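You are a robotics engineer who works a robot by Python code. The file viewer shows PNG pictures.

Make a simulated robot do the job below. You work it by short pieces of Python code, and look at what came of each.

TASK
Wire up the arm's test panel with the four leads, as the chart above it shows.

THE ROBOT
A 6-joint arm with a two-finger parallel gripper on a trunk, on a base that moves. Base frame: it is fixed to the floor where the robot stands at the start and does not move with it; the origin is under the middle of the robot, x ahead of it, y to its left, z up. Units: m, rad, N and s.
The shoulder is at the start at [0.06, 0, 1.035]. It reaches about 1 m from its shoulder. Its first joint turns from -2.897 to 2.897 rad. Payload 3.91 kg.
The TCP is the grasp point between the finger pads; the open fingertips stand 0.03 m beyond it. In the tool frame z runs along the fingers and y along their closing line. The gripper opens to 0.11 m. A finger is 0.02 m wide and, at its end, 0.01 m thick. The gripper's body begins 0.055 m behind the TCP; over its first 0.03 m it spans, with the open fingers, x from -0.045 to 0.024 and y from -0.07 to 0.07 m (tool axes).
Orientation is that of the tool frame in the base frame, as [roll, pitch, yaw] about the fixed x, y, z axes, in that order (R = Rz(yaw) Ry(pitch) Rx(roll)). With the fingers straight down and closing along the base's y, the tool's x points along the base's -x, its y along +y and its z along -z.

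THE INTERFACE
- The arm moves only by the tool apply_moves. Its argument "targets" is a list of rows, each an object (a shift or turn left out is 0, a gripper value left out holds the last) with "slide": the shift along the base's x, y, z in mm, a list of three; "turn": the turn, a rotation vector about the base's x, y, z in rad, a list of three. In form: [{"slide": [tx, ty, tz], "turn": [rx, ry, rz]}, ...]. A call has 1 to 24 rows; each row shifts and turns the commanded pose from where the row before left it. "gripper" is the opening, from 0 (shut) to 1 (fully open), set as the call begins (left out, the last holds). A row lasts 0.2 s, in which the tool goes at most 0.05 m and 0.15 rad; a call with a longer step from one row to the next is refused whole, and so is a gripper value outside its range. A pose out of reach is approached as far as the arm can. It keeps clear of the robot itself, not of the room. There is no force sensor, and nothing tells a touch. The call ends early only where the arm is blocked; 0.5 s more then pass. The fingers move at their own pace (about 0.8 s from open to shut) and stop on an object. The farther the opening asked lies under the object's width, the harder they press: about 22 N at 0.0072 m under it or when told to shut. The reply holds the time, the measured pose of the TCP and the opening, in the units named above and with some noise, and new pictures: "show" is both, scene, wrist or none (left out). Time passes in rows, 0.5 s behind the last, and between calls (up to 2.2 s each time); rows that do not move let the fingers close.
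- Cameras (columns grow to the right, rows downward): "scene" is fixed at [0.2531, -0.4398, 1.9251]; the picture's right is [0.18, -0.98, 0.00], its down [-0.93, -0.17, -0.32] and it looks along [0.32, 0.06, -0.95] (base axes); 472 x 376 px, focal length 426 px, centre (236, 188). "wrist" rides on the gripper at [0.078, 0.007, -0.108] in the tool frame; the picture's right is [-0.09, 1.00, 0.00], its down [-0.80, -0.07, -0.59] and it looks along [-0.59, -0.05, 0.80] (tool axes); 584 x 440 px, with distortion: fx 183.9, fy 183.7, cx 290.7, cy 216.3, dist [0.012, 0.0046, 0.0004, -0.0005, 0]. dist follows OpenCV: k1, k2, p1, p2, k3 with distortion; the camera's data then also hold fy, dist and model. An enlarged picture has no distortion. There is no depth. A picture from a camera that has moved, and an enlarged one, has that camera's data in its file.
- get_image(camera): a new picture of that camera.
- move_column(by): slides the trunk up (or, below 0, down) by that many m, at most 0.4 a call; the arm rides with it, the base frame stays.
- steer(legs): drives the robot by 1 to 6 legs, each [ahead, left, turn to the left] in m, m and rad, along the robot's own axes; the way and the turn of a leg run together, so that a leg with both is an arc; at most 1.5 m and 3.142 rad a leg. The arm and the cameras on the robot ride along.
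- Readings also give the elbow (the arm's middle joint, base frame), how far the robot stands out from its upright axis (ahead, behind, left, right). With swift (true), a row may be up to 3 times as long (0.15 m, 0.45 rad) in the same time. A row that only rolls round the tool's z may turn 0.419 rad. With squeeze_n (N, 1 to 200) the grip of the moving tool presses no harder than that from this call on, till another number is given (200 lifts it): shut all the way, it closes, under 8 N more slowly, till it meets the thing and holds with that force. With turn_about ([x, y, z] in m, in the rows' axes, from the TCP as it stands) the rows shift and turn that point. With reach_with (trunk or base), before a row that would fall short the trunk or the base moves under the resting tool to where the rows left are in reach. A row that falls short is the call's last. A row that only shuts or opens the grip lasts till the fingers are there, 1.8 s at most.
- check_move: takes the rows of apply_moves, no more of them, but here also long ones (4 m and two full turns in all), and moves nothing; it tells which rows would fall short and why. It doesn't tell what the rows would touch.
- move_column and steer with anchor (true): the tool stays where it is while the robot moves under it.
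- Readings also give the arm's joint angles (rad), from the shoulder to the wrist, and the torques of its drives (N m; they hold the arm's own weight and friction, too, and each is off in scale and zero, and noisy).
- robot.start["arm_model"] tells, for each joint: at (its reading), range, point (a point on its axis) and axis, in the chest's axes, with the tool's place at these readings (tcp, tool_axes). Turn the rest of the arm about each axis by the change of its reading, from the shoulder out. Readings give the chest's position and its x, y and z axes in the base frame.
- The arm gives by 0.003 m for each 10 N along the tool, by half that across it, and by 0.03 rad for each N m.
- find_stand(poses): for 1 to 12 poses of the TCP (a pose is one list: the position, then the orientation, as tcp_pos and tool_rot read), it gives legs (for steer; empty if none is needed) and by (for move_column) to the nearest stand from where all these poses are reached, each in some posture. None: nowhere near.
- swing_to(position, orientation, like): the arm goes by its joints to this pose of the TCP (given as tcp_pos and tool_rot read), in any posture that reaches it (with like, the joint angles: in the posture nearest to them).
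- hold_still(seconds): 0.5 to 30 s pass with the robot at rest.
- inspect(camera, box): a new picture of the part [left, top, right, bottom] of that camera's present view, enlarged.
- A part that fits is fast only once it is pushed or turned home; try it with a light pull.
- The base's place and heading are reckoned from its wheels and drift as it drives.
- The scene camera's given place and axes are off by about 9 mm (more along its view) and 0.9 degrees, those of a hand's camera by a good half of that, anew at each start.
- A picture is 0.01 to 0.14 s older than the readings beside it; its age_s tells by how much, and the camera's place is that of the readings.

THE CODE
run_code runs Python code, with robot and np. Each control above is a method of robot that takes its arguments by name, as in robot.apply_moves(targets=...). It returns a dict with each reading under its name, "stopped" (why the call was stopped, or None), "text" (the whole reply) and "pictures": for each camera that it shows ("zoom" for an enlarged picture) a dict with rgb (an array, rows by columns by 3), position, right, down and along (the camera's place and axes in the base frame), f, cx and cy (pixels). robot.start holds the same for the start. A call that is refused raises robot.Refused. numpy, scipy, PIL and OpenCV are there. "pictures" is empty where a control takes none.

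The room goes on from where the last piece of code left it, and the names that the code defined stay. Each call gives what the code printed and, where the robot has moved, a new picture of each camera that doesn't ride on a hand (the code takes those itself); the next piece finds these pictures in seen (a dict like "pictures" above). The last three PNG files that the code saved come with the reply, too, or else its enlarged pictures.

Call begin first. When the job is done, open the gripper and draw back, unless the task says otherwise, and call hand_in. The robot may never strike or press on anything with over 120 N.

Request:
begin()

```text
The code runs in /workdir/runs/start0.
clock: 0.0
tcp_pos: [0.4355, -0.0475, 1.2704]
tool_rot: [3.14, -0.001, 3.141]
finger_gap: 0.1101
joint angles: [-0.045, 0.138, 0.0, 1.272, 0.0, 1.731, 0.045]
joint torques: [-0.51, -10.14, 0.21, -5.32, -0.81, 0.12, 0.05]
elbow: [0.0694, 0.0011, 1.4697]
trunk travel left (down, up): [-0.45, 0.09]
robot x, y, heading: [-0.0005, -0.0007, -0.001]
stands out: [0.481, 0.28, 0.28, 0.28]
chest position: [0.0003, 0.0008, 1.0353]
chest axes: [[1.0, 0.0, -0.0004], [0.0, 1.0, 0.0001], [0.0004, -0.0001, 1.0]]
at 0 s; pictures: scene
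```

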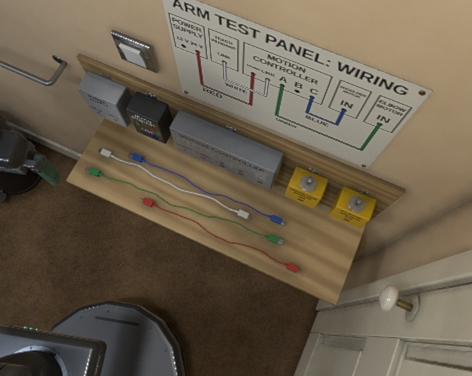

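```python
import numpy as np, cv2
from PIL import Image
print(robot.start.keys())
print(robot.start['arm_model'])
def save(p,name):
    Image.fromarray(p['rgb']).save(name)
r=robot.inspect(camera='scene',box=[160,0,440,180]); save(r['pictures']['zoom'],'a.png'); print({k:v for k,v in r['pictures']['zoom'].items() if k!='rgb'}, r['pictures']['zoom']['rgb'].shape)
r=robot.inspect(camera='scene',box=[60,50,230,200]); save(r['pictures']['zoom'],'b.png')
r=robot.get_image(camera='wrist'); save(r['pictures']['wrist'],'c.png'); print({k:v for k,v in r['pictures']['wrist'].items() if k!='rgb'})
print(r['text'])
```

```text
dict_keys(['stopped', 'text', 'clock', 'tcp_pos', 'tool_rot', 'finger_gap', 'joint angles', 'joint torques', 'elbow', 'trunk travel left (down, up)', 'robot x, y, heading', 'stands out', 'chest position', 'chest axes', 'pictures', 'arm_model'])
{'at': [-0.0459, 0.13701, 0.0, 1.27252, -0.00017, 1.73206, 0.0459], 'range': [[-2.86234, 2.86234], [-1.46608, 2.05949], [0.0, 0.0], [0.03491, 2.6529], [-2.86234, 2.86234], [-2.00713, 2.00713], [-3.00197, 3.00197]], 'point': [[0.0597, 0.0, -0.1799], [0.0596, 0.0001, 0.0001], [0.0772, 0.0009, 0.1279], [0.0687, 0.0005, 0.4329], [0.1903, 0.0061, 0.4021], [0.4346, -0.0479, 0.4415], [0.4347, -0.0479, 0.3715]], 'axis': [[0.0004, -0.0001, -1.0], [-0.0459, 0.9989, -0.0001], [0.0, 0.0, 0.0], [-0.0459, 0.9989, -0.0001], [0.9859, 0.0453, 0.1609], [-0.0459, 0.9989, -0.0002], [0.0004, -0.0001, -1.0]], 'slides': [False, False, False, False, False, False, False], 'tcp': [0.4347, -0.0479, 0.2365], 'tool_axes': [[-1.0, 0.0, -0.0004], [0.0, 1.0, -0.0001], [0.0004, -0.0001, -1.0]]}
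{'position': array([ 0.2531, -0.4398,  1.9251]), 'right': array([ 0.1794, -0.9838,  0.    ]), 'down': array([-0.9309, -0.1698, -0.3235]), 'along': array([ 0.3182,  0.058 , -0.9462]), 'f': 718.8, 'cx': 128.1, 'cy': 316.9, 'age_s': 0.072} (376, 472, 3)
{'position': array([ 0.3573, -0.0415,  1.3798]), 'right': array([ 8.810e-02,  9.961e-01, -9.000e-04]), 'down': array([ 0.8016, -0.0703,  0.5937]), 'along': array([ 0.5914, -0.0529, -0.8046]), 'f': 183.9, 'cx': 290.7, 'cy': 216.3, 'fy': 183.7, 'dist': array([ 0.012 ,  0.0046,  0.0004, -0.0005,  0.    ]), 'model': 'radial', 'age_s': 0.066}
taken
at 0 s; pictures: a.png, b.png, c.png
```

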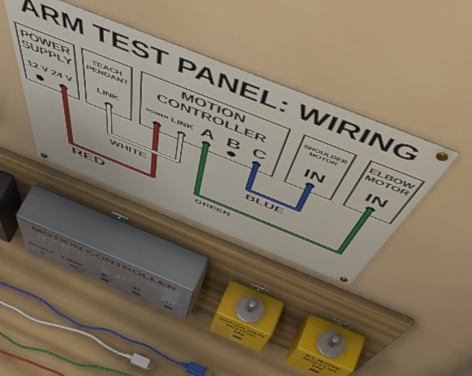

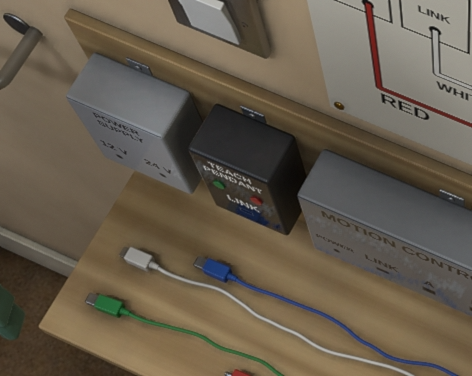

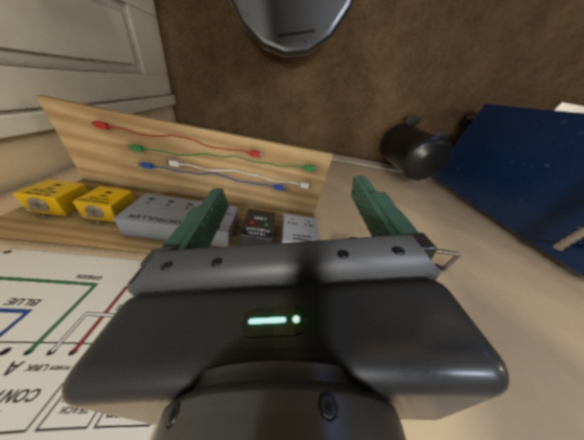

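```python
def zoom(cam,box,name,scale=2):
    r=robot.inspect(camera=cam,box=box); p=r['pictures']['zoom']
    im=Image.fromarray(p['rgb']); im=im.resize((im.width*scale,im.height*scale),Image.LANCZOS); im.save(name); return p
z1=zoom('scene',[165,110,290,205],'a.png')
z2=zoom('scene',[280,155,385,238],'b.png')
z3=zoom('scene',[228,200,310,280],'c.png')
```

```text
at 0 s; pictures: a.png, b.png, c.png
```

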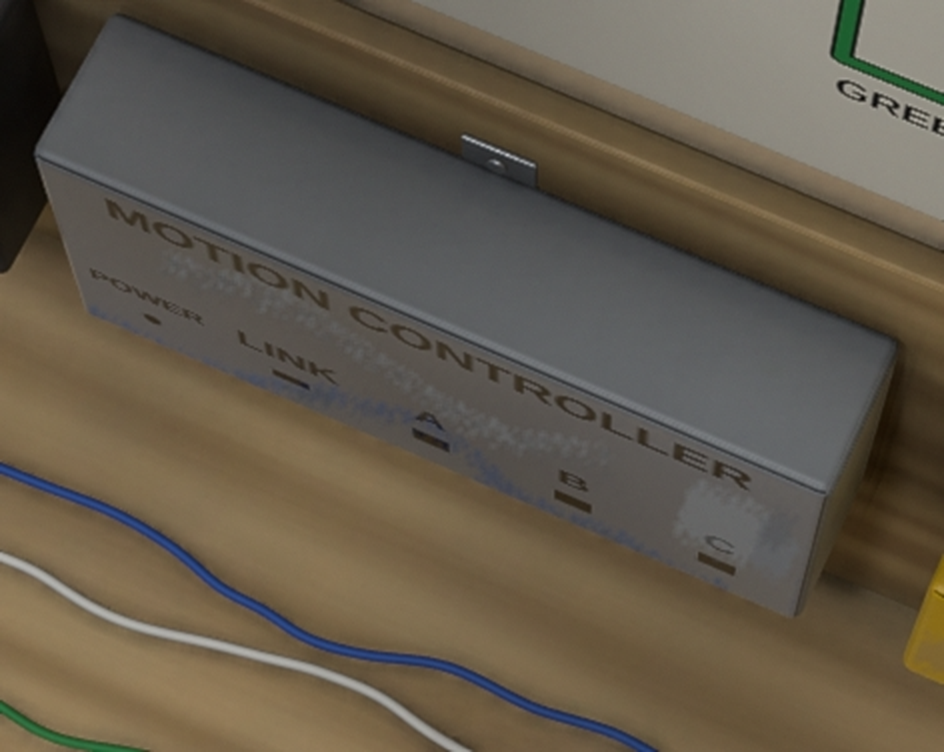

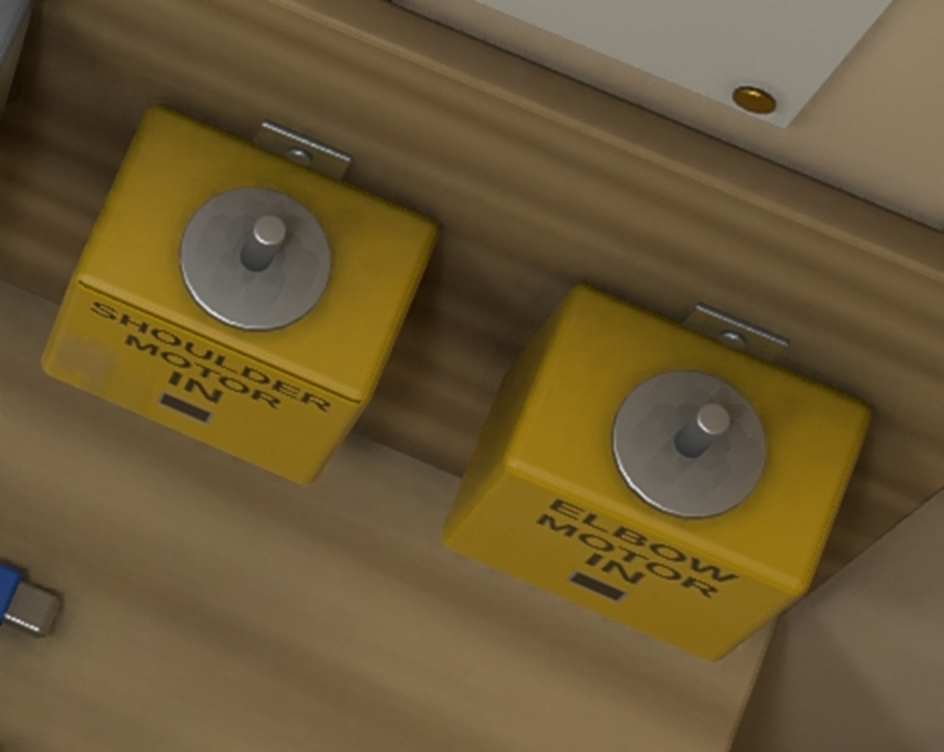

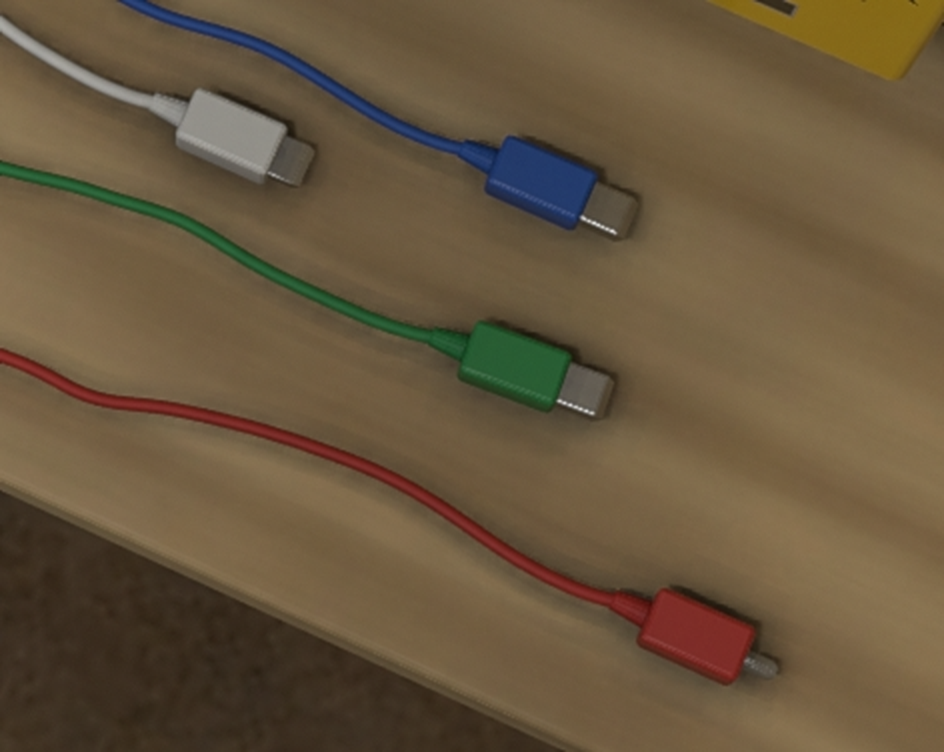

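```python
z4=zoom('scene',[80,135,165,215],'a.png')
z5=zoom('scene',[72,65,180,150],'b.png')
z6=zoom('wrist',[0,80,340,260],'c.png')
print({k:v for k,v in z6.items() if k!='rgb'})
```

```text
{'position': array([ 0.3573, -0.0415,  1.3798]), 'right': array([ 8.810e-02,  9.961e-01, -9.000e-04]), 'down': array([ 0.8016, -0.0703,  0.5937]), 'along': array([ 0.5914, -0.0529, -0.8046]), 'f': 330.5, 'cx': 495.4, 'cy': 303.7, 'age_s': 0.066}
at 0 s; pictures: a.png, b.png, c.png
```

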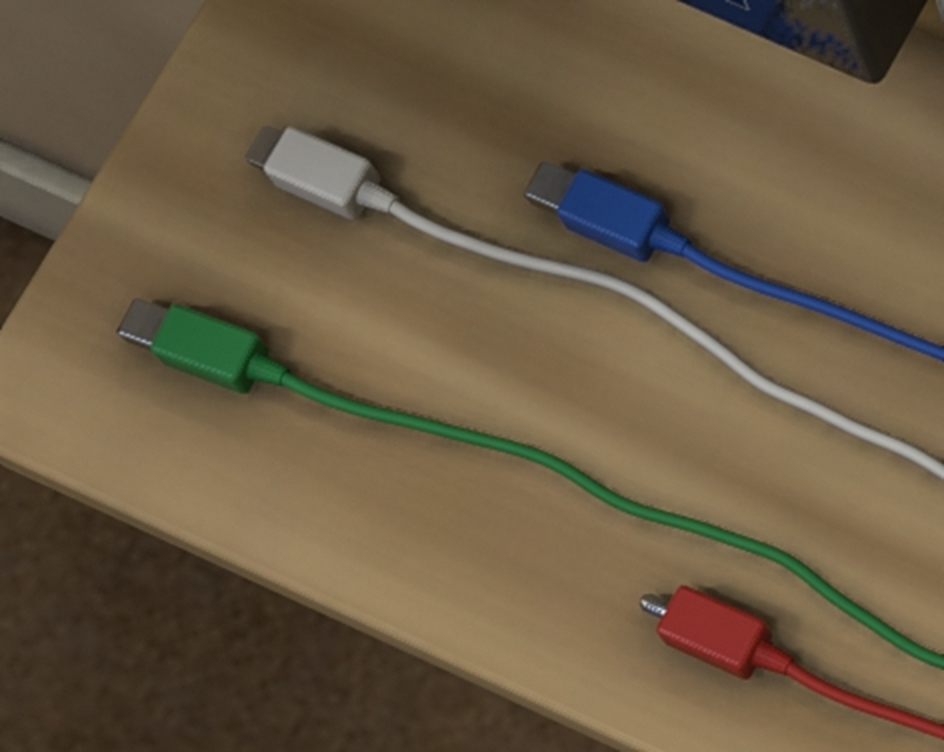

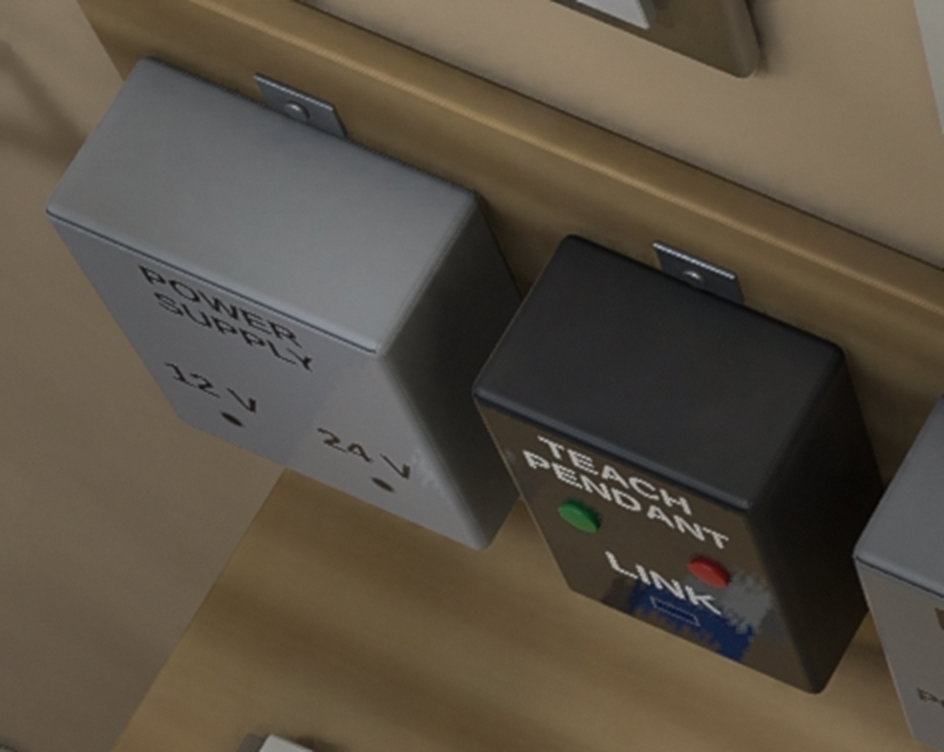

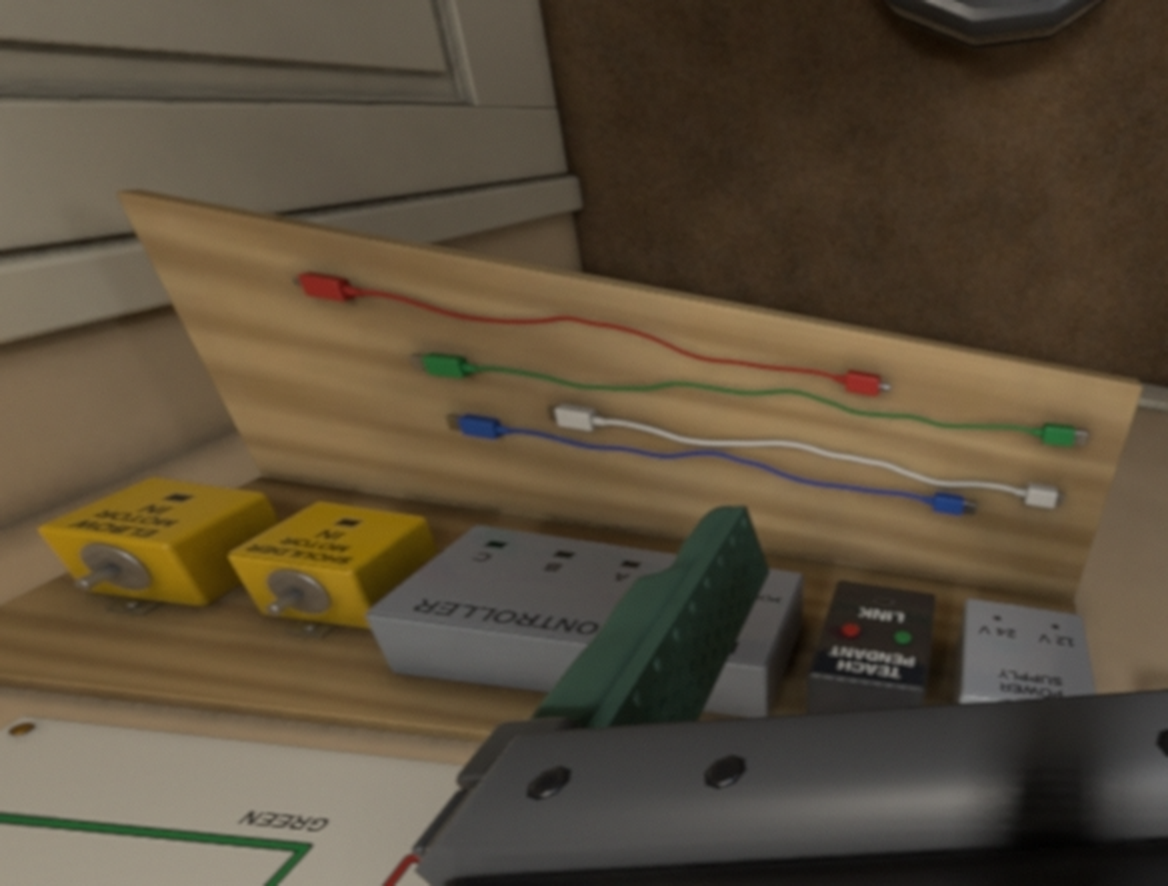

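```python
from scipy.spatial.transform import Rotation as Rot
np.set_printoptions(precision=4,suppress=True,linewidth=160)
def ray(p,u,v,s=1):
    u=(u+0.5)/s-0.5; v=(v+0.5)/s-0.5
    if p.get('dist') is not None:
        K=np.array([[p['f'],0,p['cx']],[0,p['fy'],p['cy']],[0,0,1]])
        x,y=cv2.undistortPoints(np.array([[[u,v]]],float),K,np.array(p['dist']))[0,0]
    else:
        x=(u-p['cx'])/p['f']; y=(v-p['cy'])/p['f']
    d=np.array(p['along'])+x*np.array(p['right'])+y*np.array(p['down'])
    return np.array(p['position']),d/np.linalg.norm(d)
def tri(rays):
    A=np.zeros((3,3));b=np.zeros(3)
    for o,d in rays:
        M=np.eye(3)-np.outer(d,d);A+=M;b+=M@o
    X=np.linalg.solve(A,b)
    return X,[round(float(np.linalg.norm(np.cross(X-o,d))),4) for o,d in rays]
def proj(p,X):
    d=np.array(X)-p['position']; z=d@p['along']
    x,y=d@p['right']/z,d@p['down']/z
    if p.get('dist') is not None:
        k1,k2,p1,p2,k3=p['dist']; r2=x*x+y*y; c=1+k1*r2+k2*r2*r2
        x,y=x*c+2*p1*x*y+p2*(r2+2*x*x), y*c+p1*(r2+2*y*y)+2*p2*x*y
    return np.array([p['cx']+p['f']*x,p['cy']+p.get('fy',p['f'])*y])
pts={'redR':(z3,697,635,325,287),'greenR':(z3,515,365,444,365),'blueR':(z3,541,182,480,427),'whiteR':(z3,232,135,574,417),
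'whiteL':(z4,320,170,1042,496),'blueL':(z4,612,213,949,503),'greenL':(z4,207,346,1059,435),'redL':(z4,713,630,863,383),
'elbow':(z2,597,586,178,497),'shoulder':(z2,185,407,348,522),'C':(z1,716,563,495,544),'B':(z1,572,501,564,554),'A':(z1,430,439,630,564),'24':(z5,382,485,997,618),'12':(z5,232,420,1055,626),
'ctrl_TR':(z1,825,490,370,615),'ctrl_BR':(z1,797,615,477,526),'elbow_TR':(z2,803,590,40,530)}
M0={}
for k,(z,u,v,a,b) in pts.items():
    X,e=tri([ray(z,u,v,2),ray(z6,a,b,2)]); M0[k]=X; print(k,X,e)
```

```text
redR [ 0.4244 -0.5522  0.8374] [0.0108, 0.0108]
greenR [ 0.4872 -0.4933  0.8404] [0.0114, 0.0114]
blueR [ 0.5396 -0.4933  0.8393] [0.0118, 0.0118]
whiteR [ 0.5365 -0.4065  0.8437] [0.0115, 0.0115]
whiteL [ 0.6336 -0.0173  0.8636] [0.0119, 0.0119]
blueL [ 0.6376 -0.1001  0.8565] [0.0123, 0.0123]
greenL [ 0.5736 -0.0033  0.8744] [0.0101, 0.0101]
redL [ 0.5231 -0.1565  0.8585] [0.0092, 0.0092]
elbow [ 0.5371 -0.6505  0.9485] [0.0126, 0.0126]
shoulder [ 0.5662 -0.5383  0.9504] [0.0122, 0.0122]
C [ 0.592  -0.436   0.9538] [0.012, 0.012]
B [ 0.6045 -0.3875  0.9546] [0.0119, 0.0119]
A [ 0.6164 -0.3392  0.9569] [0.012, 0.012]
24 [ 0.6869 -0.0595  0.9654] [0.0132, 0.0132]
12 [ 0.6997 -0.0124  0.9648] [0.0138, 0.0138]
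ctrl_TR [ 0.5895 -0.4644  1.0414] [0.0111, 0.0111]
ctrl_BR [ 0.588  -0.4645  0.9289] [0.012, 0.012]
elbow_TR [ 0.5309 -0.6899  0.9994] [0.0115, 0.0115]
at 0 s; pictures: none, as the robot has not moved
```

```python
from scipy.optimize import least_squares
AM=robot.start['arm_model']
idx=[0,1,3,4,5,6]
q0=np.array(AM['at']); PT=np.array(AM['point']); AX=np.array(AM['axis']); RNG=np.array(AM['range'])
def fk(q7):
    R=np.array(AM['tool_axes']).T; p=np.array(AM['tcp'])
    for i in idx[::-1]:
        Q=Rot.from_rotvec(AX[i]/np.linalg.norm(AX[i])*(q7[i]-q0[i])).as_matrix()
        p=PT[i]+Q@(p-PT[i]); R=Q@R
    return p,R
def ik(p,R,chest,head=0,qi=None):
    Rc=Rot.from_euler('z',head).as_matrix()
    pl=Rc.T@(p-chest); Rl=Rc.T@R
    qi=q0.copy() if qi is None else np.array(qi,float)
    def f(x):
        q=np.zeros(7); q[idx]=x; a,B=fk(q)
        return np.r_[a-pl,0.2*Rot.from_matrix(B@Rl.T).as_rotvec()]
    s=least_squares(f,np.clip(qi[idx],RNG[idx,0]+1e-3,RNG[idx,1]-1e-3),bounds=(RNG[idx,0],RNG[idx,1]))
    return s.x,np.linalg.norm(s.fun)
def Rtool(yaw,tilt,roll=0):
    # plug direction = heading yaw; fingers lean forward by tilt; roll about plug axis
    R0=np.diag([-1.,1,-1])
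    return Rot.from_euler('z',yaw).as_matrix()@Rot.from_euler('x',roll).as_matrix()@Rot.from_euler('y',-tilt).as_matrix()@R0
PH=-0.25
N=np.array([np.cos(PH),np.sin(PH),0]); L=np.array([-np.sin(PH),np.cos(PH),0]); Z=np.array([0,0,1.])
for k,v in M0.items(): print(k,round(v@N,3),round(v@L,3),round(v[2],3))
sc=robot.start['pictures']['scene']
def onz(r,z): o,d=r; return o+d*(z-o[2])/d[2]
for uv,z in [((318,312),0),((300,374),0),((66,181),.84),((338,305),.84),((360,235),.84),((390,298),0.95)]:
    X=onz(ray(sc,*uv),z); print(uv,X,round(X@N,3),round(X@L,3))
th=np.radians(32)
for name,chest,head in [('here',np.array([0,0,1.035]),0),('mid',0.03*N-0.15*L+1.035*Z,PH)]:
    print(name,chest)
    for k in ['24','A','elbow']:
        R=Rtool(PH,th); p=M0[k]-0.015*N-0.026*R[:,2]; print(k,*ik(p,R,chest,head))
    for k in ['redR','blueR','greenL','redL','blueL']:
        R=Rtool(PH+(np.pi/2 if k[-1]=='L' else -np.pi/2),th); p=M0[k]-0.026*R[:,2]; print(k,*ik(p,R,chest,head))
```

```text
redR 0.548 -0.43 0.837
greenR 0.594 -0.357 0.84
blueR 0.645 -0.344 0.839
whiteR 0.62 -0.261 0.844
whiteL 0.618 0.14 0.864
blueL 0.643 0.061 0.856
greenL 0.557 0.139 0.874
redL 0.546 -0.022 0.858
elbow 0.681 -0.497 0.949
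shoulder 0.682 -0.381 0.95
C 0.681 -0.276 0.954
B 0.682 -0.226 0.955
A 0.681 -0.176 0.957
24 0.68 0.112 0.965
12 0.681 0.161 0.965
ctrl_TR 0.686 -0.304 1.041
ctrl_BR 0.685 -0.305 0.929
elbow_TR 0.685 -0.537 0.999
(318, 312) [ 0.4048 -0.774   0.    ] 0.584 -0.65
(300, 374) [ 0.1452 -0.7297  0.    ] 0.321 -0.671
(66, 181) [0.5552 0.0826 0.84  ] 0.518 0.217
(338, 305) [ 0.3639 -0.6746  0.84  ] 0.519 -0.564
(360, 235) [ 0.549  -0.7126  0.84  ] 0.708 -0.555
(390, 298) [ 0.3884 -0.7628  0.95  ] 0.565 -0.643
here [0.    0.    1.035]
24 [-0.067   0.6633  1.589  -0.4504  0.3894  0.6921] 9.587180947223414e-10
A [ 0.504   0.7107  1.3924  0.2752  0.5112 -0.4584] 5.2554735977257954e-12
elbow [ 0.9772  1.0972  0.6284  0.4252  1.0221 -0.8786] 6.166382177449719e-13
redR [ 0.7617  1.0298  1.3749 -0.8856  0.6399  1.7618] 4.248720046621834e-12
blueR [ 0.5584  1.1037  1.1756 -0.7526  0.8316  1.7742] 9.151695692500676e-12
greenL [ 0.147   0.8057  1.4492  0.7021  0.9547 -1.9042] 5.471740194370622e-09
redL [ 0.4626  0.8581  1.4155  0.6237  1.0899 -2.1414] 7.652998757907277e-09
blueL [ 0.2904  0.9765  1.1508  0.6263  1.1268 -1.9198] 1.3052509193317632e-14
mid [-0.008  -0.1528  1.035 ]
24 [-0.6229  0.7168  1.5221 -0.6586  0.5293  1.1362] 4.367785784902876e-09
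A [-0.0843  0.6042  1.6744 -0.1472  0.3095  0.2118] 5.554202138043116e-10
elbow [ 0.55    0.8084  1.2019  0.4482  0.6927 -0.8339] 1.2781958319821502e-09
redR [ 0.2651  0.8901  1.7441 -1.0537  0.6291  2.2187] 1.5770023112310414e-10
blueR [ 0.0475  0.9855  1.4632 -0.792   0.8388  2.11  ] 5.948095046673592e-13
greenL [-0.4385  0.8001  1.4535  0.749   0.7821 -1.6487] 2.4479423432038594e-08
redL [-0.1156  0.7792  1.5789  0.7585  0.8715 -1.9825] 2.7881585775058716e-14
blueL [-0.2482  0.9281  1.2501  0.6901  0.9389 -1.7341] 1.965629918194627e-14
at 0 s; pictures: none, as the robot has not moved
```

```python
def P(n,l,z): return n*N+l*L+z*Z
def nlz(X): X=np.array(X); return np.array([X@N,X@L,X[2]])
def pose(r): return np.array(r['tcp_pos']),Rot.from_euler('xyz',r['tool_rot']).as_matrix()
rs=[robot.get_image(camera='wrist') for i in range(8)]
print(rs[0].keys())
print(np.array([r['pictures']['wrist']['position'] for r in rs]).std(0), np.array([r['pictures']['wrist']['along'] for r in rs]).std(0))
rs=[robot.hold_still(seconds=0.5) for i in range(6)]
for r in rs: print(r['tcp_pos'],r['tool_rot'],r['joint angles'],r['joint torques'],r['chest position'],r['robot x, y, heading'])
class S: pass
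S.p=np.mean([pose(r)[0] for r in rs],0); S.R=Rot.from_matrix([pose(r)[1] for r in rs]).mean().as_matrix(); S.last=rs[-1]
def rows_to(p0,R0,p,R,step=0.03,astep=0.1):
    dp=p-p0; rv=Rot.from_matrix(R@R0.T).as_rotvec()
    n=max(1,int(np.ceil(max(np.linalg.norm(dp)/step,np.linalg.norm(rv)/astep)-1e-6)))
    return [{'slide':[float(x) for x in dp/n*1000],'turn':[float(x) for x in rv/n]} for i in range(n)]
def go(p=None,R=None,step=0.03,astep=0.1,quiet=False,**kw):
    p=S.p if p is None else np.array(p); R=S.R if R is None else R
    rows=rows_to(S.p,S.R,p,R,step,astep)
    while rows:
        ch,rows=rows[:24],rows[24:]
        r=robot.apply_moves(targets=ch,**kw); S.last=r
        if r['stopped']:
            print('STOPPED',r['stopped'],r['text']); S.p,S.R=pose(r); raise RuntimeError('stopped')
    S.p,S.R=p.copy(),R.copy()
    a,B=pose(r)
    if not quiet: print('at',nlz(a),'err mm',nlz(a-p)*1000,'rot mrad',nlz(Rot.from_matrix(B@R.T).as_rotvec())*1000,'gap',r['finger_gap'],'q',r['joint angles'])
    return r
r=go(P(0.50,-0.05,1.08),Rtool(PH,np.radians(32)))
print(r['text'])
w=robot.get_image(camera='wrist')['pictures']['wrist']; Image.fromarray(w['rgb']).rotate(180).resize((1168,880),Image.LANCZOS).save('a.png')
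```

```text
dict_keys(['stopped', 'text', 'taken', 'pictures'])
[0. 0. 0.] [0. 0. 0.]
[0.4354, -0.0475, 1.2704] [3.14, -0.001, 3.141] [-0.045, 0.136, 0.0, 1.272, 0.0, 1.731, 0.045] [-0.46, -9.93, 0.14, -5.33, -0.81, 0.1, 0.05] [0.0003, 0.0008, 1.0353] [-0.0005, -0.0007, -0.001]
[0.4355, -0.0475, 1.2704] [3.14, -0.001, 3.141] [-0.045, 0.138, 0.0, 1.272, 0.0, 1.731, 0.045] [-0.54, -10.1, 0.12, -5.33, -0.81, 0.13, 0.06] [0.0003, 0.0008, 1.0353] [-0.0005, -0.0007, -0.001]
[0.4355, -0.0475, 1.2704] [3.14, -0.001, 3.141] [-0.045, 0.138, 0.0, 1.272, 0.0, 1.731, 0.045] [-0.49, -10.16, 0.15, -5.27, -0.81, 0.11, 0.06] [0.0003, 0.0008, 1.0353] [-0.0005, -0.0007, -0.001]
[0.4355, -0.0475, 1.2704] [3.14, -0.001, 3.141] [-0.045, 0.138, 0.0, 1.272, 0.0, 1.731, 0.045] [-0.51, -10.04, 0.09, -5.29, -0.83, 0.13, 0.06] [0.0003, 0.0008, 1.0353] [-0.0005, -0.0007, -0.001]
[0.4355, -0.0475, 1.2704] [3.14, -0.001, 3.141] [-0.045, 0.138, 0.0, 1.272, 0.0, 1.731, 0.045] [-0.68, -10.24, 0.14, -5.3, -0.8, 0.13, 0.06] [0.0003, 0.0008, 1.0353] [-0.0005, -0.0007, -0.001]
[0.4355, -0.0475, 1.2704] [3.14, -0.001, 3.141] [-0.045, 0.138, 0.0, 1.272, 0.0, 1.731, 0.045] [-0.49, -10.12, 0.14, -5.24, -0.81, 0.16, 0.05] [0.0003, 0.0008, 1.0353] [-0.0005, -0.0007, -0.001]
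at [ 0.5001 -0.0519  1.0812] err mm [ 0.0843 -1.8903  1.2   ] rot mrad [ 1.3491 -0.4984 -4.7483] gap 0.1101 q [0.25, 0.201, 0.0, 1.85, -0.003, 0.531, 0.007]
clock: 5.2
tcp_pos: [0.4717, -0.174, 1.0812]
tool_rot: [3.14, 0.559, 2.886]
finger_gap: 0.1101
joint angles: [0.25, 0.201, 0.0, 1.85, -0.003, 0.531, 0.007]
joint torques: [-1.06, -11.0, 0.13, -4.16, -0.8, -0.47, 0.09]
elbow: [0.0958, -0.0099, 1.4664]
joints allow a turn about the tool's z of: [2.967, -2.967]
trunk travel left (down, up): [-0.45, 0.09]
robot x, y, heading: [-0.0005, -0.0007, -0.001]
stands out: [0.512, 0.28, 0.28, 0.28]
chest position: [0.0002, 0.0006, 1.0353]
chest axes: [[1.0, 0.0, -0.0003], [0.0, 1.0, 0.0003], [0.0003, -0.0003, 1.0]]
at 5 s; pictures: scene, a.png
```

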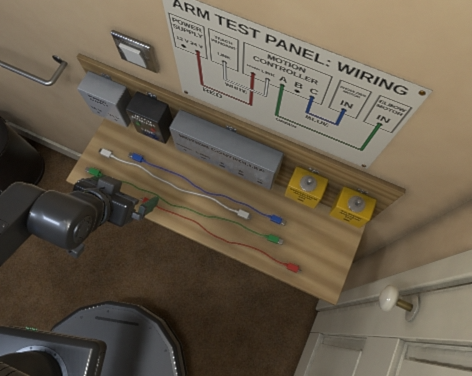

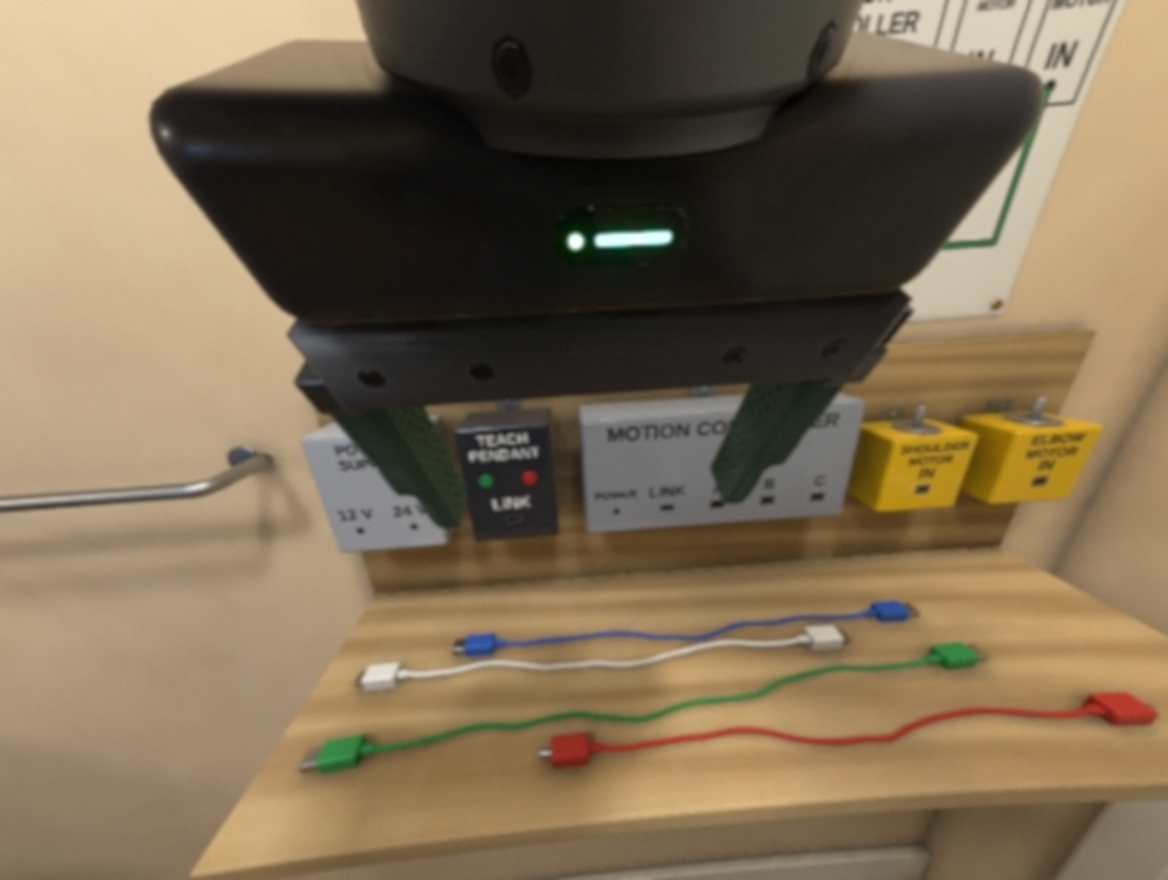

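```python
import time
def wimg(): return robot.get_image(camera='wrist')['pictures']['wrist']
def zbox(cam,uv,zf):
    W,H=(584,440) if cam=='wrist' else (472,376)
    w,h=W/zf,H/zf
    l=min(max(uv[0]-w/2,0),W-w); t=min(max(uv[1]-h/2,0),H-h)
    return robot.inspect(camera=cam,box=[int(round(l)),int(round(t)),int(round(l+w)),int(round(t+h))])['pictures']['zoom']
def show(p,name,rot=True,s=2):
    im=Image.fromarray(p['rgb'] if isinstance(p,dict) else p)
    if rot: im=im.rotate(180)
    im.resize((int(im.width*s),int(im.height*s)),Image.LANCZOS).save(name)
t=time.time()
za=zbox('wrist',(584-440/2,440-520/2),6); show(za,'a.png')
zb=zbox('wrist',(584-680/2,440-500/2),6); show(zb,'b.png')
zc=zbox('wrist',(584-900/2,440-490/2),6); show(zc,'c.png')
print(time.time()-t,{k:v for k,v in za.items() if k!='rgb'},za['rgb'].shape)
print({k:v for k,v in w.items() if k!='rgb'})
```

```text
6.783193826675415 {'position': array([ 0.3539, -0.1349,  1.1345]), 'right': array([0.3221, 0.9455, 0.0473]), 'down': array([ 0.3347, -0.1605,  0.9286]), 'along': array([ 0.8856, -0.2833, -0.3681]), 'f': 1101.0, 'cx': -145.0, 'cy': 438.5, 'age_s': 0.091} (443, 584, 3)
{'position': array([ 0.3539, -0.1349,  1.1345]), 'right': array([0.3221, 0.9455, 0.0473]), 'down': array([ 0.3347, -0.1605,  0.9286]), 'along': array([ 0.8856, -0.2833, -0.3681]), 'f': 183.9, 'cx': 290.7, 'cy': 216.3, 'fy': 183.7, 'dist': array([ 0.012 ,  0.0046,  0.0004, -0.0005,  0.    ]), 'model': 'radial', 'age_s': 0.091}
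at 5 s; pictures: a.png, b.png, c.png
```

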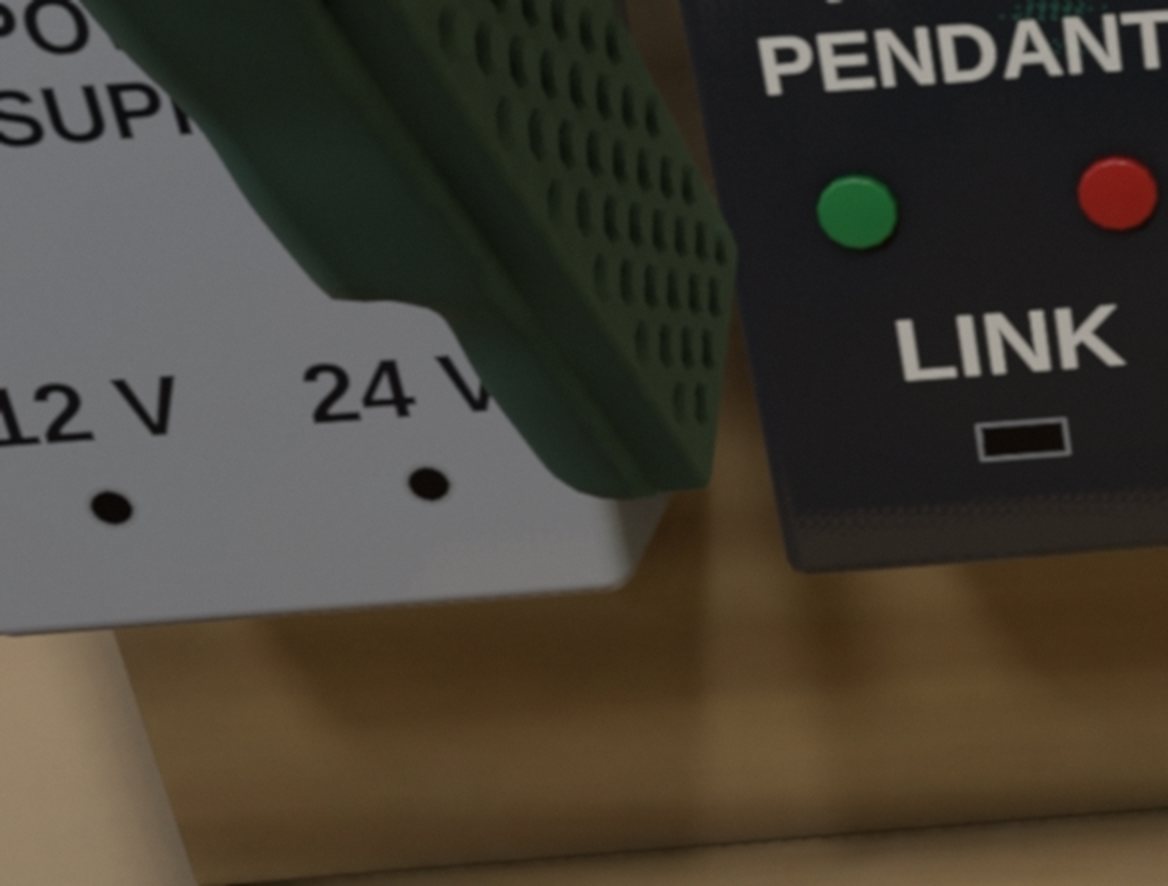

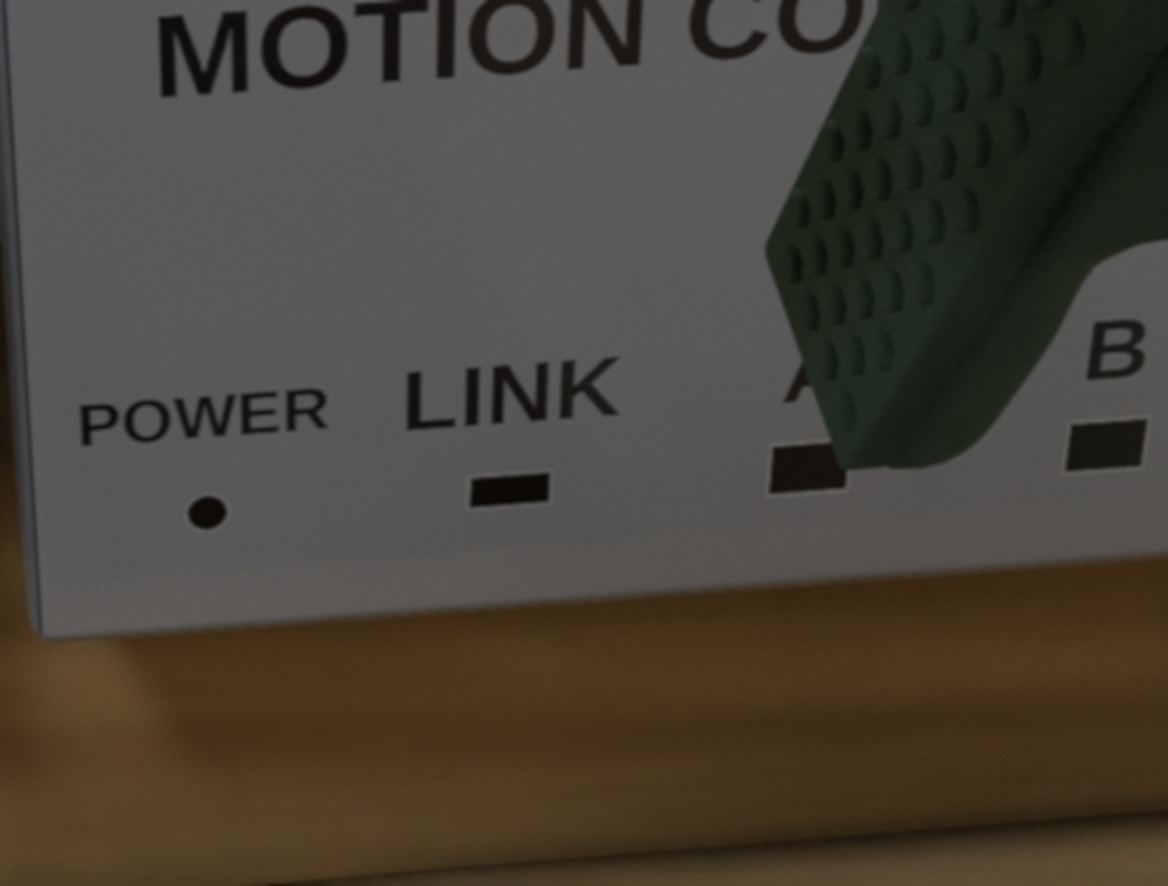

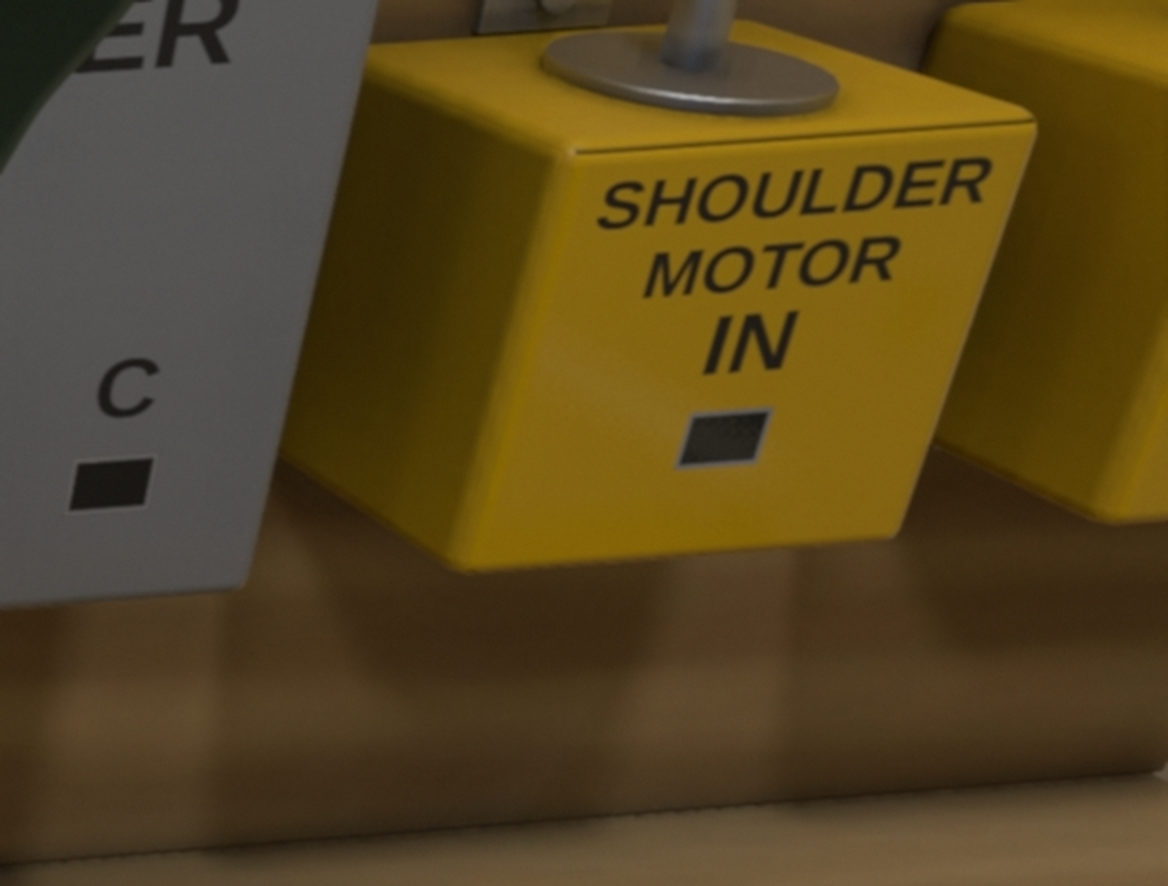

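```python
SK={k:M0[k].copy() for k in ['12','24','A','B','C','shoulder','elbow']}
SK['LINK']=SK['A']+0.05*L; SK['POWER']=SK['A']+0.10*L; SK['TP']=SK['24']-0.094*L
def tiles(w,pts,zf=4,mg=14):
    uv=[proj(w,X) for X in pts if (X-w['position'])@w['along']>0.02]
    uv=[u for u in uv if 10<u[0]<574 and 10<u[1]<250]
    uv.sort(key=lambda u:u[0]); out=[]
    while uv:
        g=[uv[0]]
        for u in uv[1:]:
            a=np.array(g+[u])
            if np.ptp(a[:,0])<584/zf-2*mg and np.ptp(a[:,1])<440/zf-2*mg: g.append(u)
        a=np.array(g); out.append(zbox('wrist',(a.min(0)+a.max(0))/2,zf))
        uv=[u for u in uv if not any(u is x for x in g)]
    return out
VIEWS=[]
def view(pts=None,zf=4):
    r=robot.hold_still(seconds=0.5); w=wimg()
    VIEWS.append(dict(r=r,w=w,tiles=tiles(w,list(SK.values()) if pts is None else pts,zf))); return VIEWS[-1]
d=np.radians
view()
for n,l,z,y,t,ro in [(0.56,0.05,1.07,0,32,0),(0.56,-0.15,1.07,0,32,0),(0.56,-0.38,1.07,0,32,0),(0.52,-0.30,1.11,25,35,0),(0.52,-0.10,1.11,-25,35,0)]:
    go(P(n,l,z),Rtool(PH+d(y),d(t),d(ro))); v=view(); print(len(v['tiles']))
ims=[np.rot90(v['w']['rgb'],2) for v in VIEWS]
Image.fromarray(np.vstack([np.hstack(ims[:3]),np.hstack(ims[3:6])])).save('a.png')
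```

```text
at [0.5608 0.0514 1.0706] err mm [0.8064 1.445  0.6   ] rot mrad [-2.197   1.5093 -4.9649] gap 0.1101 q [-0.002, 0.344, 0.0, 1.766, -0.284, 0.506, 0.468]
3
at [ 0.5595 -0.1513  1.071 ] err mm [-0.4798 -1.2753  1.    ] rot mrad [-0.5015  0.5065 -4.9066] gap 0.1101 q [0.497, 0.391, 0.0, 1.6, 0.223, 0.616, -0.391]
4
at [ 0.5599 -0.3804  1.0701] err mm [-0.0811 -0.3996  0.1   ] rot mrad [ 3.0484  0.4984 -2.6896] gap 0.1101 q [0.93, 0.654, 0.0, 1.159, 0.431, 0.923, -0.869]
3
at [ 0.5193 -0.3022  1.1096] err mm [-0.6866 -2.2149 -0.4   ] rot mrad [-3.3488 -1.7191  1.6258] gap 0.1101 q [0.944, 0.517, 0.0, 1.25, 0.602, 1.159, -1.321]
3
at [ 0.5199 -0.1011  1.111 ] err mm [-0.1199 -1.1233  1.    ] rot mrad [-7.1874  3.178   0.237 ] gap 0.1101 q [0.267, 0.225, 0.0, 1.827, -0.454, 0.569, 0.733]
3
at 18 s; pictures: scene, a.png
```

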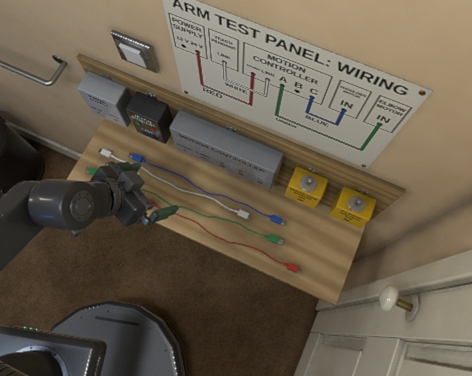

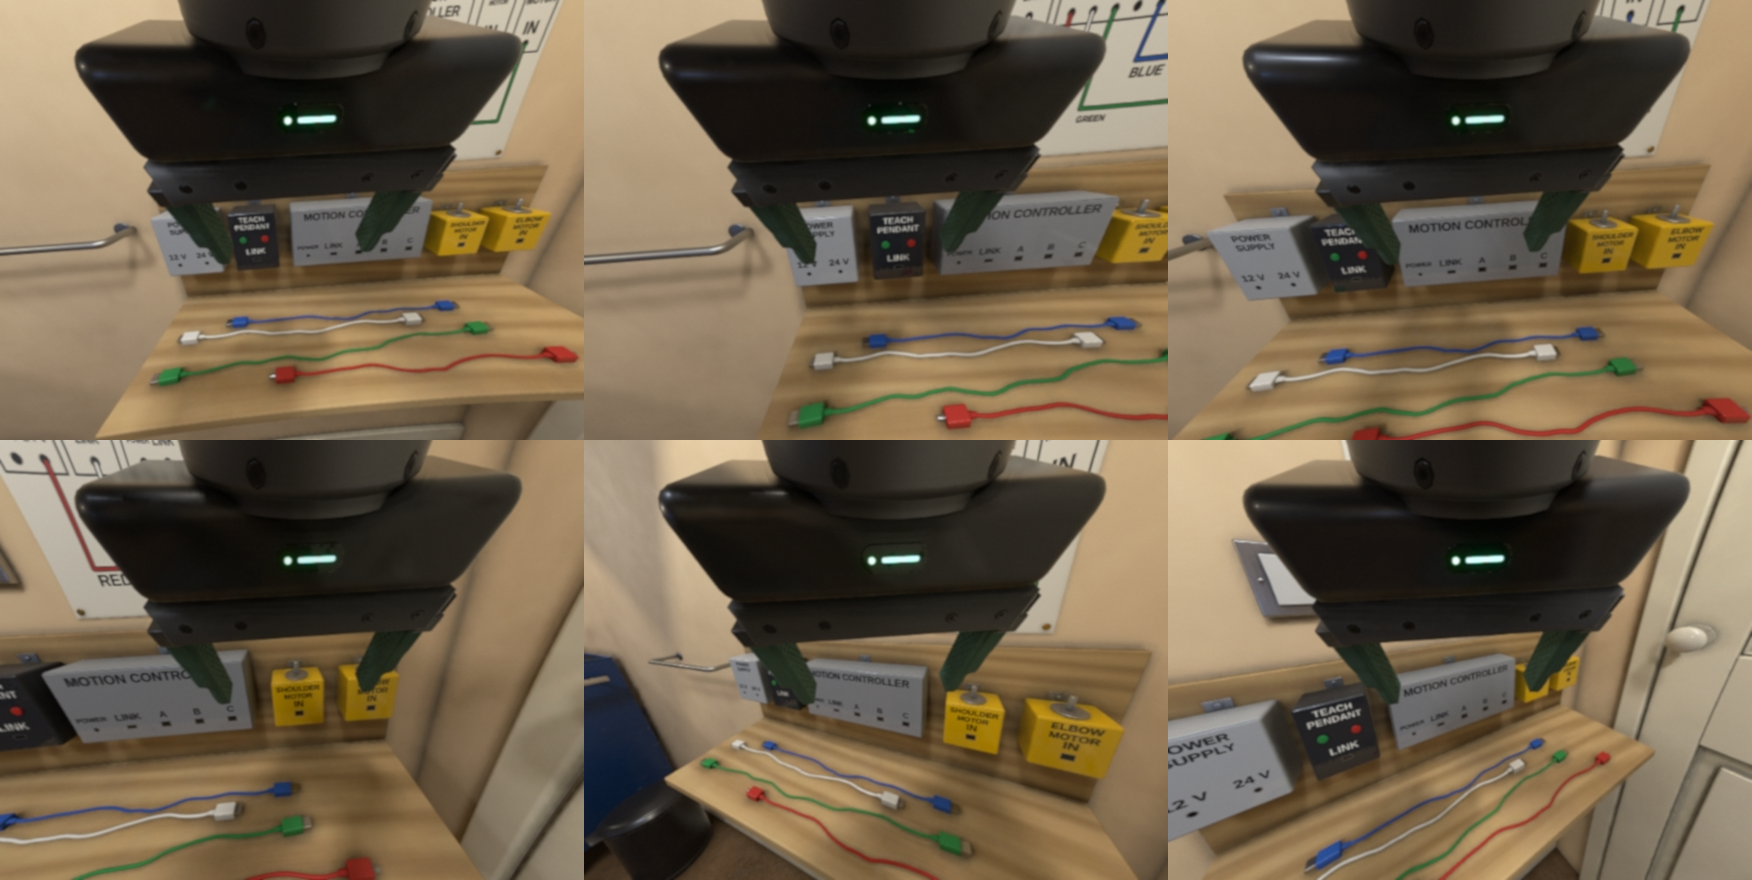

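```python
for n,l,z,y,t,ro in [(0.53,-0.20,1.11,0,32,28),(0.53,-0.12,1.11,0,32,-28),(0.57,-0.20,1.13,0,15,0),(0.56,-0.25,1.05,0,45,0)]:
    go(P(n,l,z),Rtool(PH+d(y),d(t),d(ro))); v=view(); print(len(v['tiles']))
def mark(p,pts,s=1):
    im=p['rgb'].copy()
    for k,X in pts.items():
        u=proj(p,X)
        if np.all(np.abs(u)<3000): cv2.drawMarker(im,(int(round(u[0])),int(round(u[1]))),(255,0,0),cv2.MARKER_CROSS,8,1)
    return np.rot90(im,2)[:430]
ims=[mark(t,SK) for v in VIEWS[1:3] for t in v['tiles']][:6]
ims=[cv2.resize(i,(584,430)) for i in ims]
Image.fromarray(np.vstack([np.hstack(ims[:3]),np.hstack(ims[3:6])])).save('a.png')
```

```text
at [ 0.529  -0.2025  1.1101] err mm [-1.0491 -2.5317  0.1   ] rot mrad [-0.9547 -5.0322 -0.9719] gap 0.1101 q [0.836, 0.442, 0.0, 1.377, 0.752, 1.155, -0.702]
3
at [ 0.5305 -0.1209  1.1101] err mm [ 0.5056 -0.9096  0.1   ] rot mrad [-2.1359  5.526  -4.0253] gap 0.1101 q [0.278, 0.265, 0.0, 1.887, -0.859, 0.536, 0.487]
3
at [ 0.5707 -0.202   1.1305] err mm [ 0.7133 -1.9824  0.5   ] rot mrad [-2.5034 -0.2111  7.7361] gap 0.1101 q [0.56, 0.48, 0.0, 1.244, 0.086, 1.169, -0.34]
3
at [ 0.5614 -0.2501  1.0506] err mm [ 1.4231 -0.076   0.6   ] rot mrad [ 2.5311 -2.6077 -2.049 ] gap 0.1101 q [0.784, 0.492, 0.0, 1.527, 0.768, 0.543, -1.084]
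3
at 27 s; pictures: scene, a.png
```

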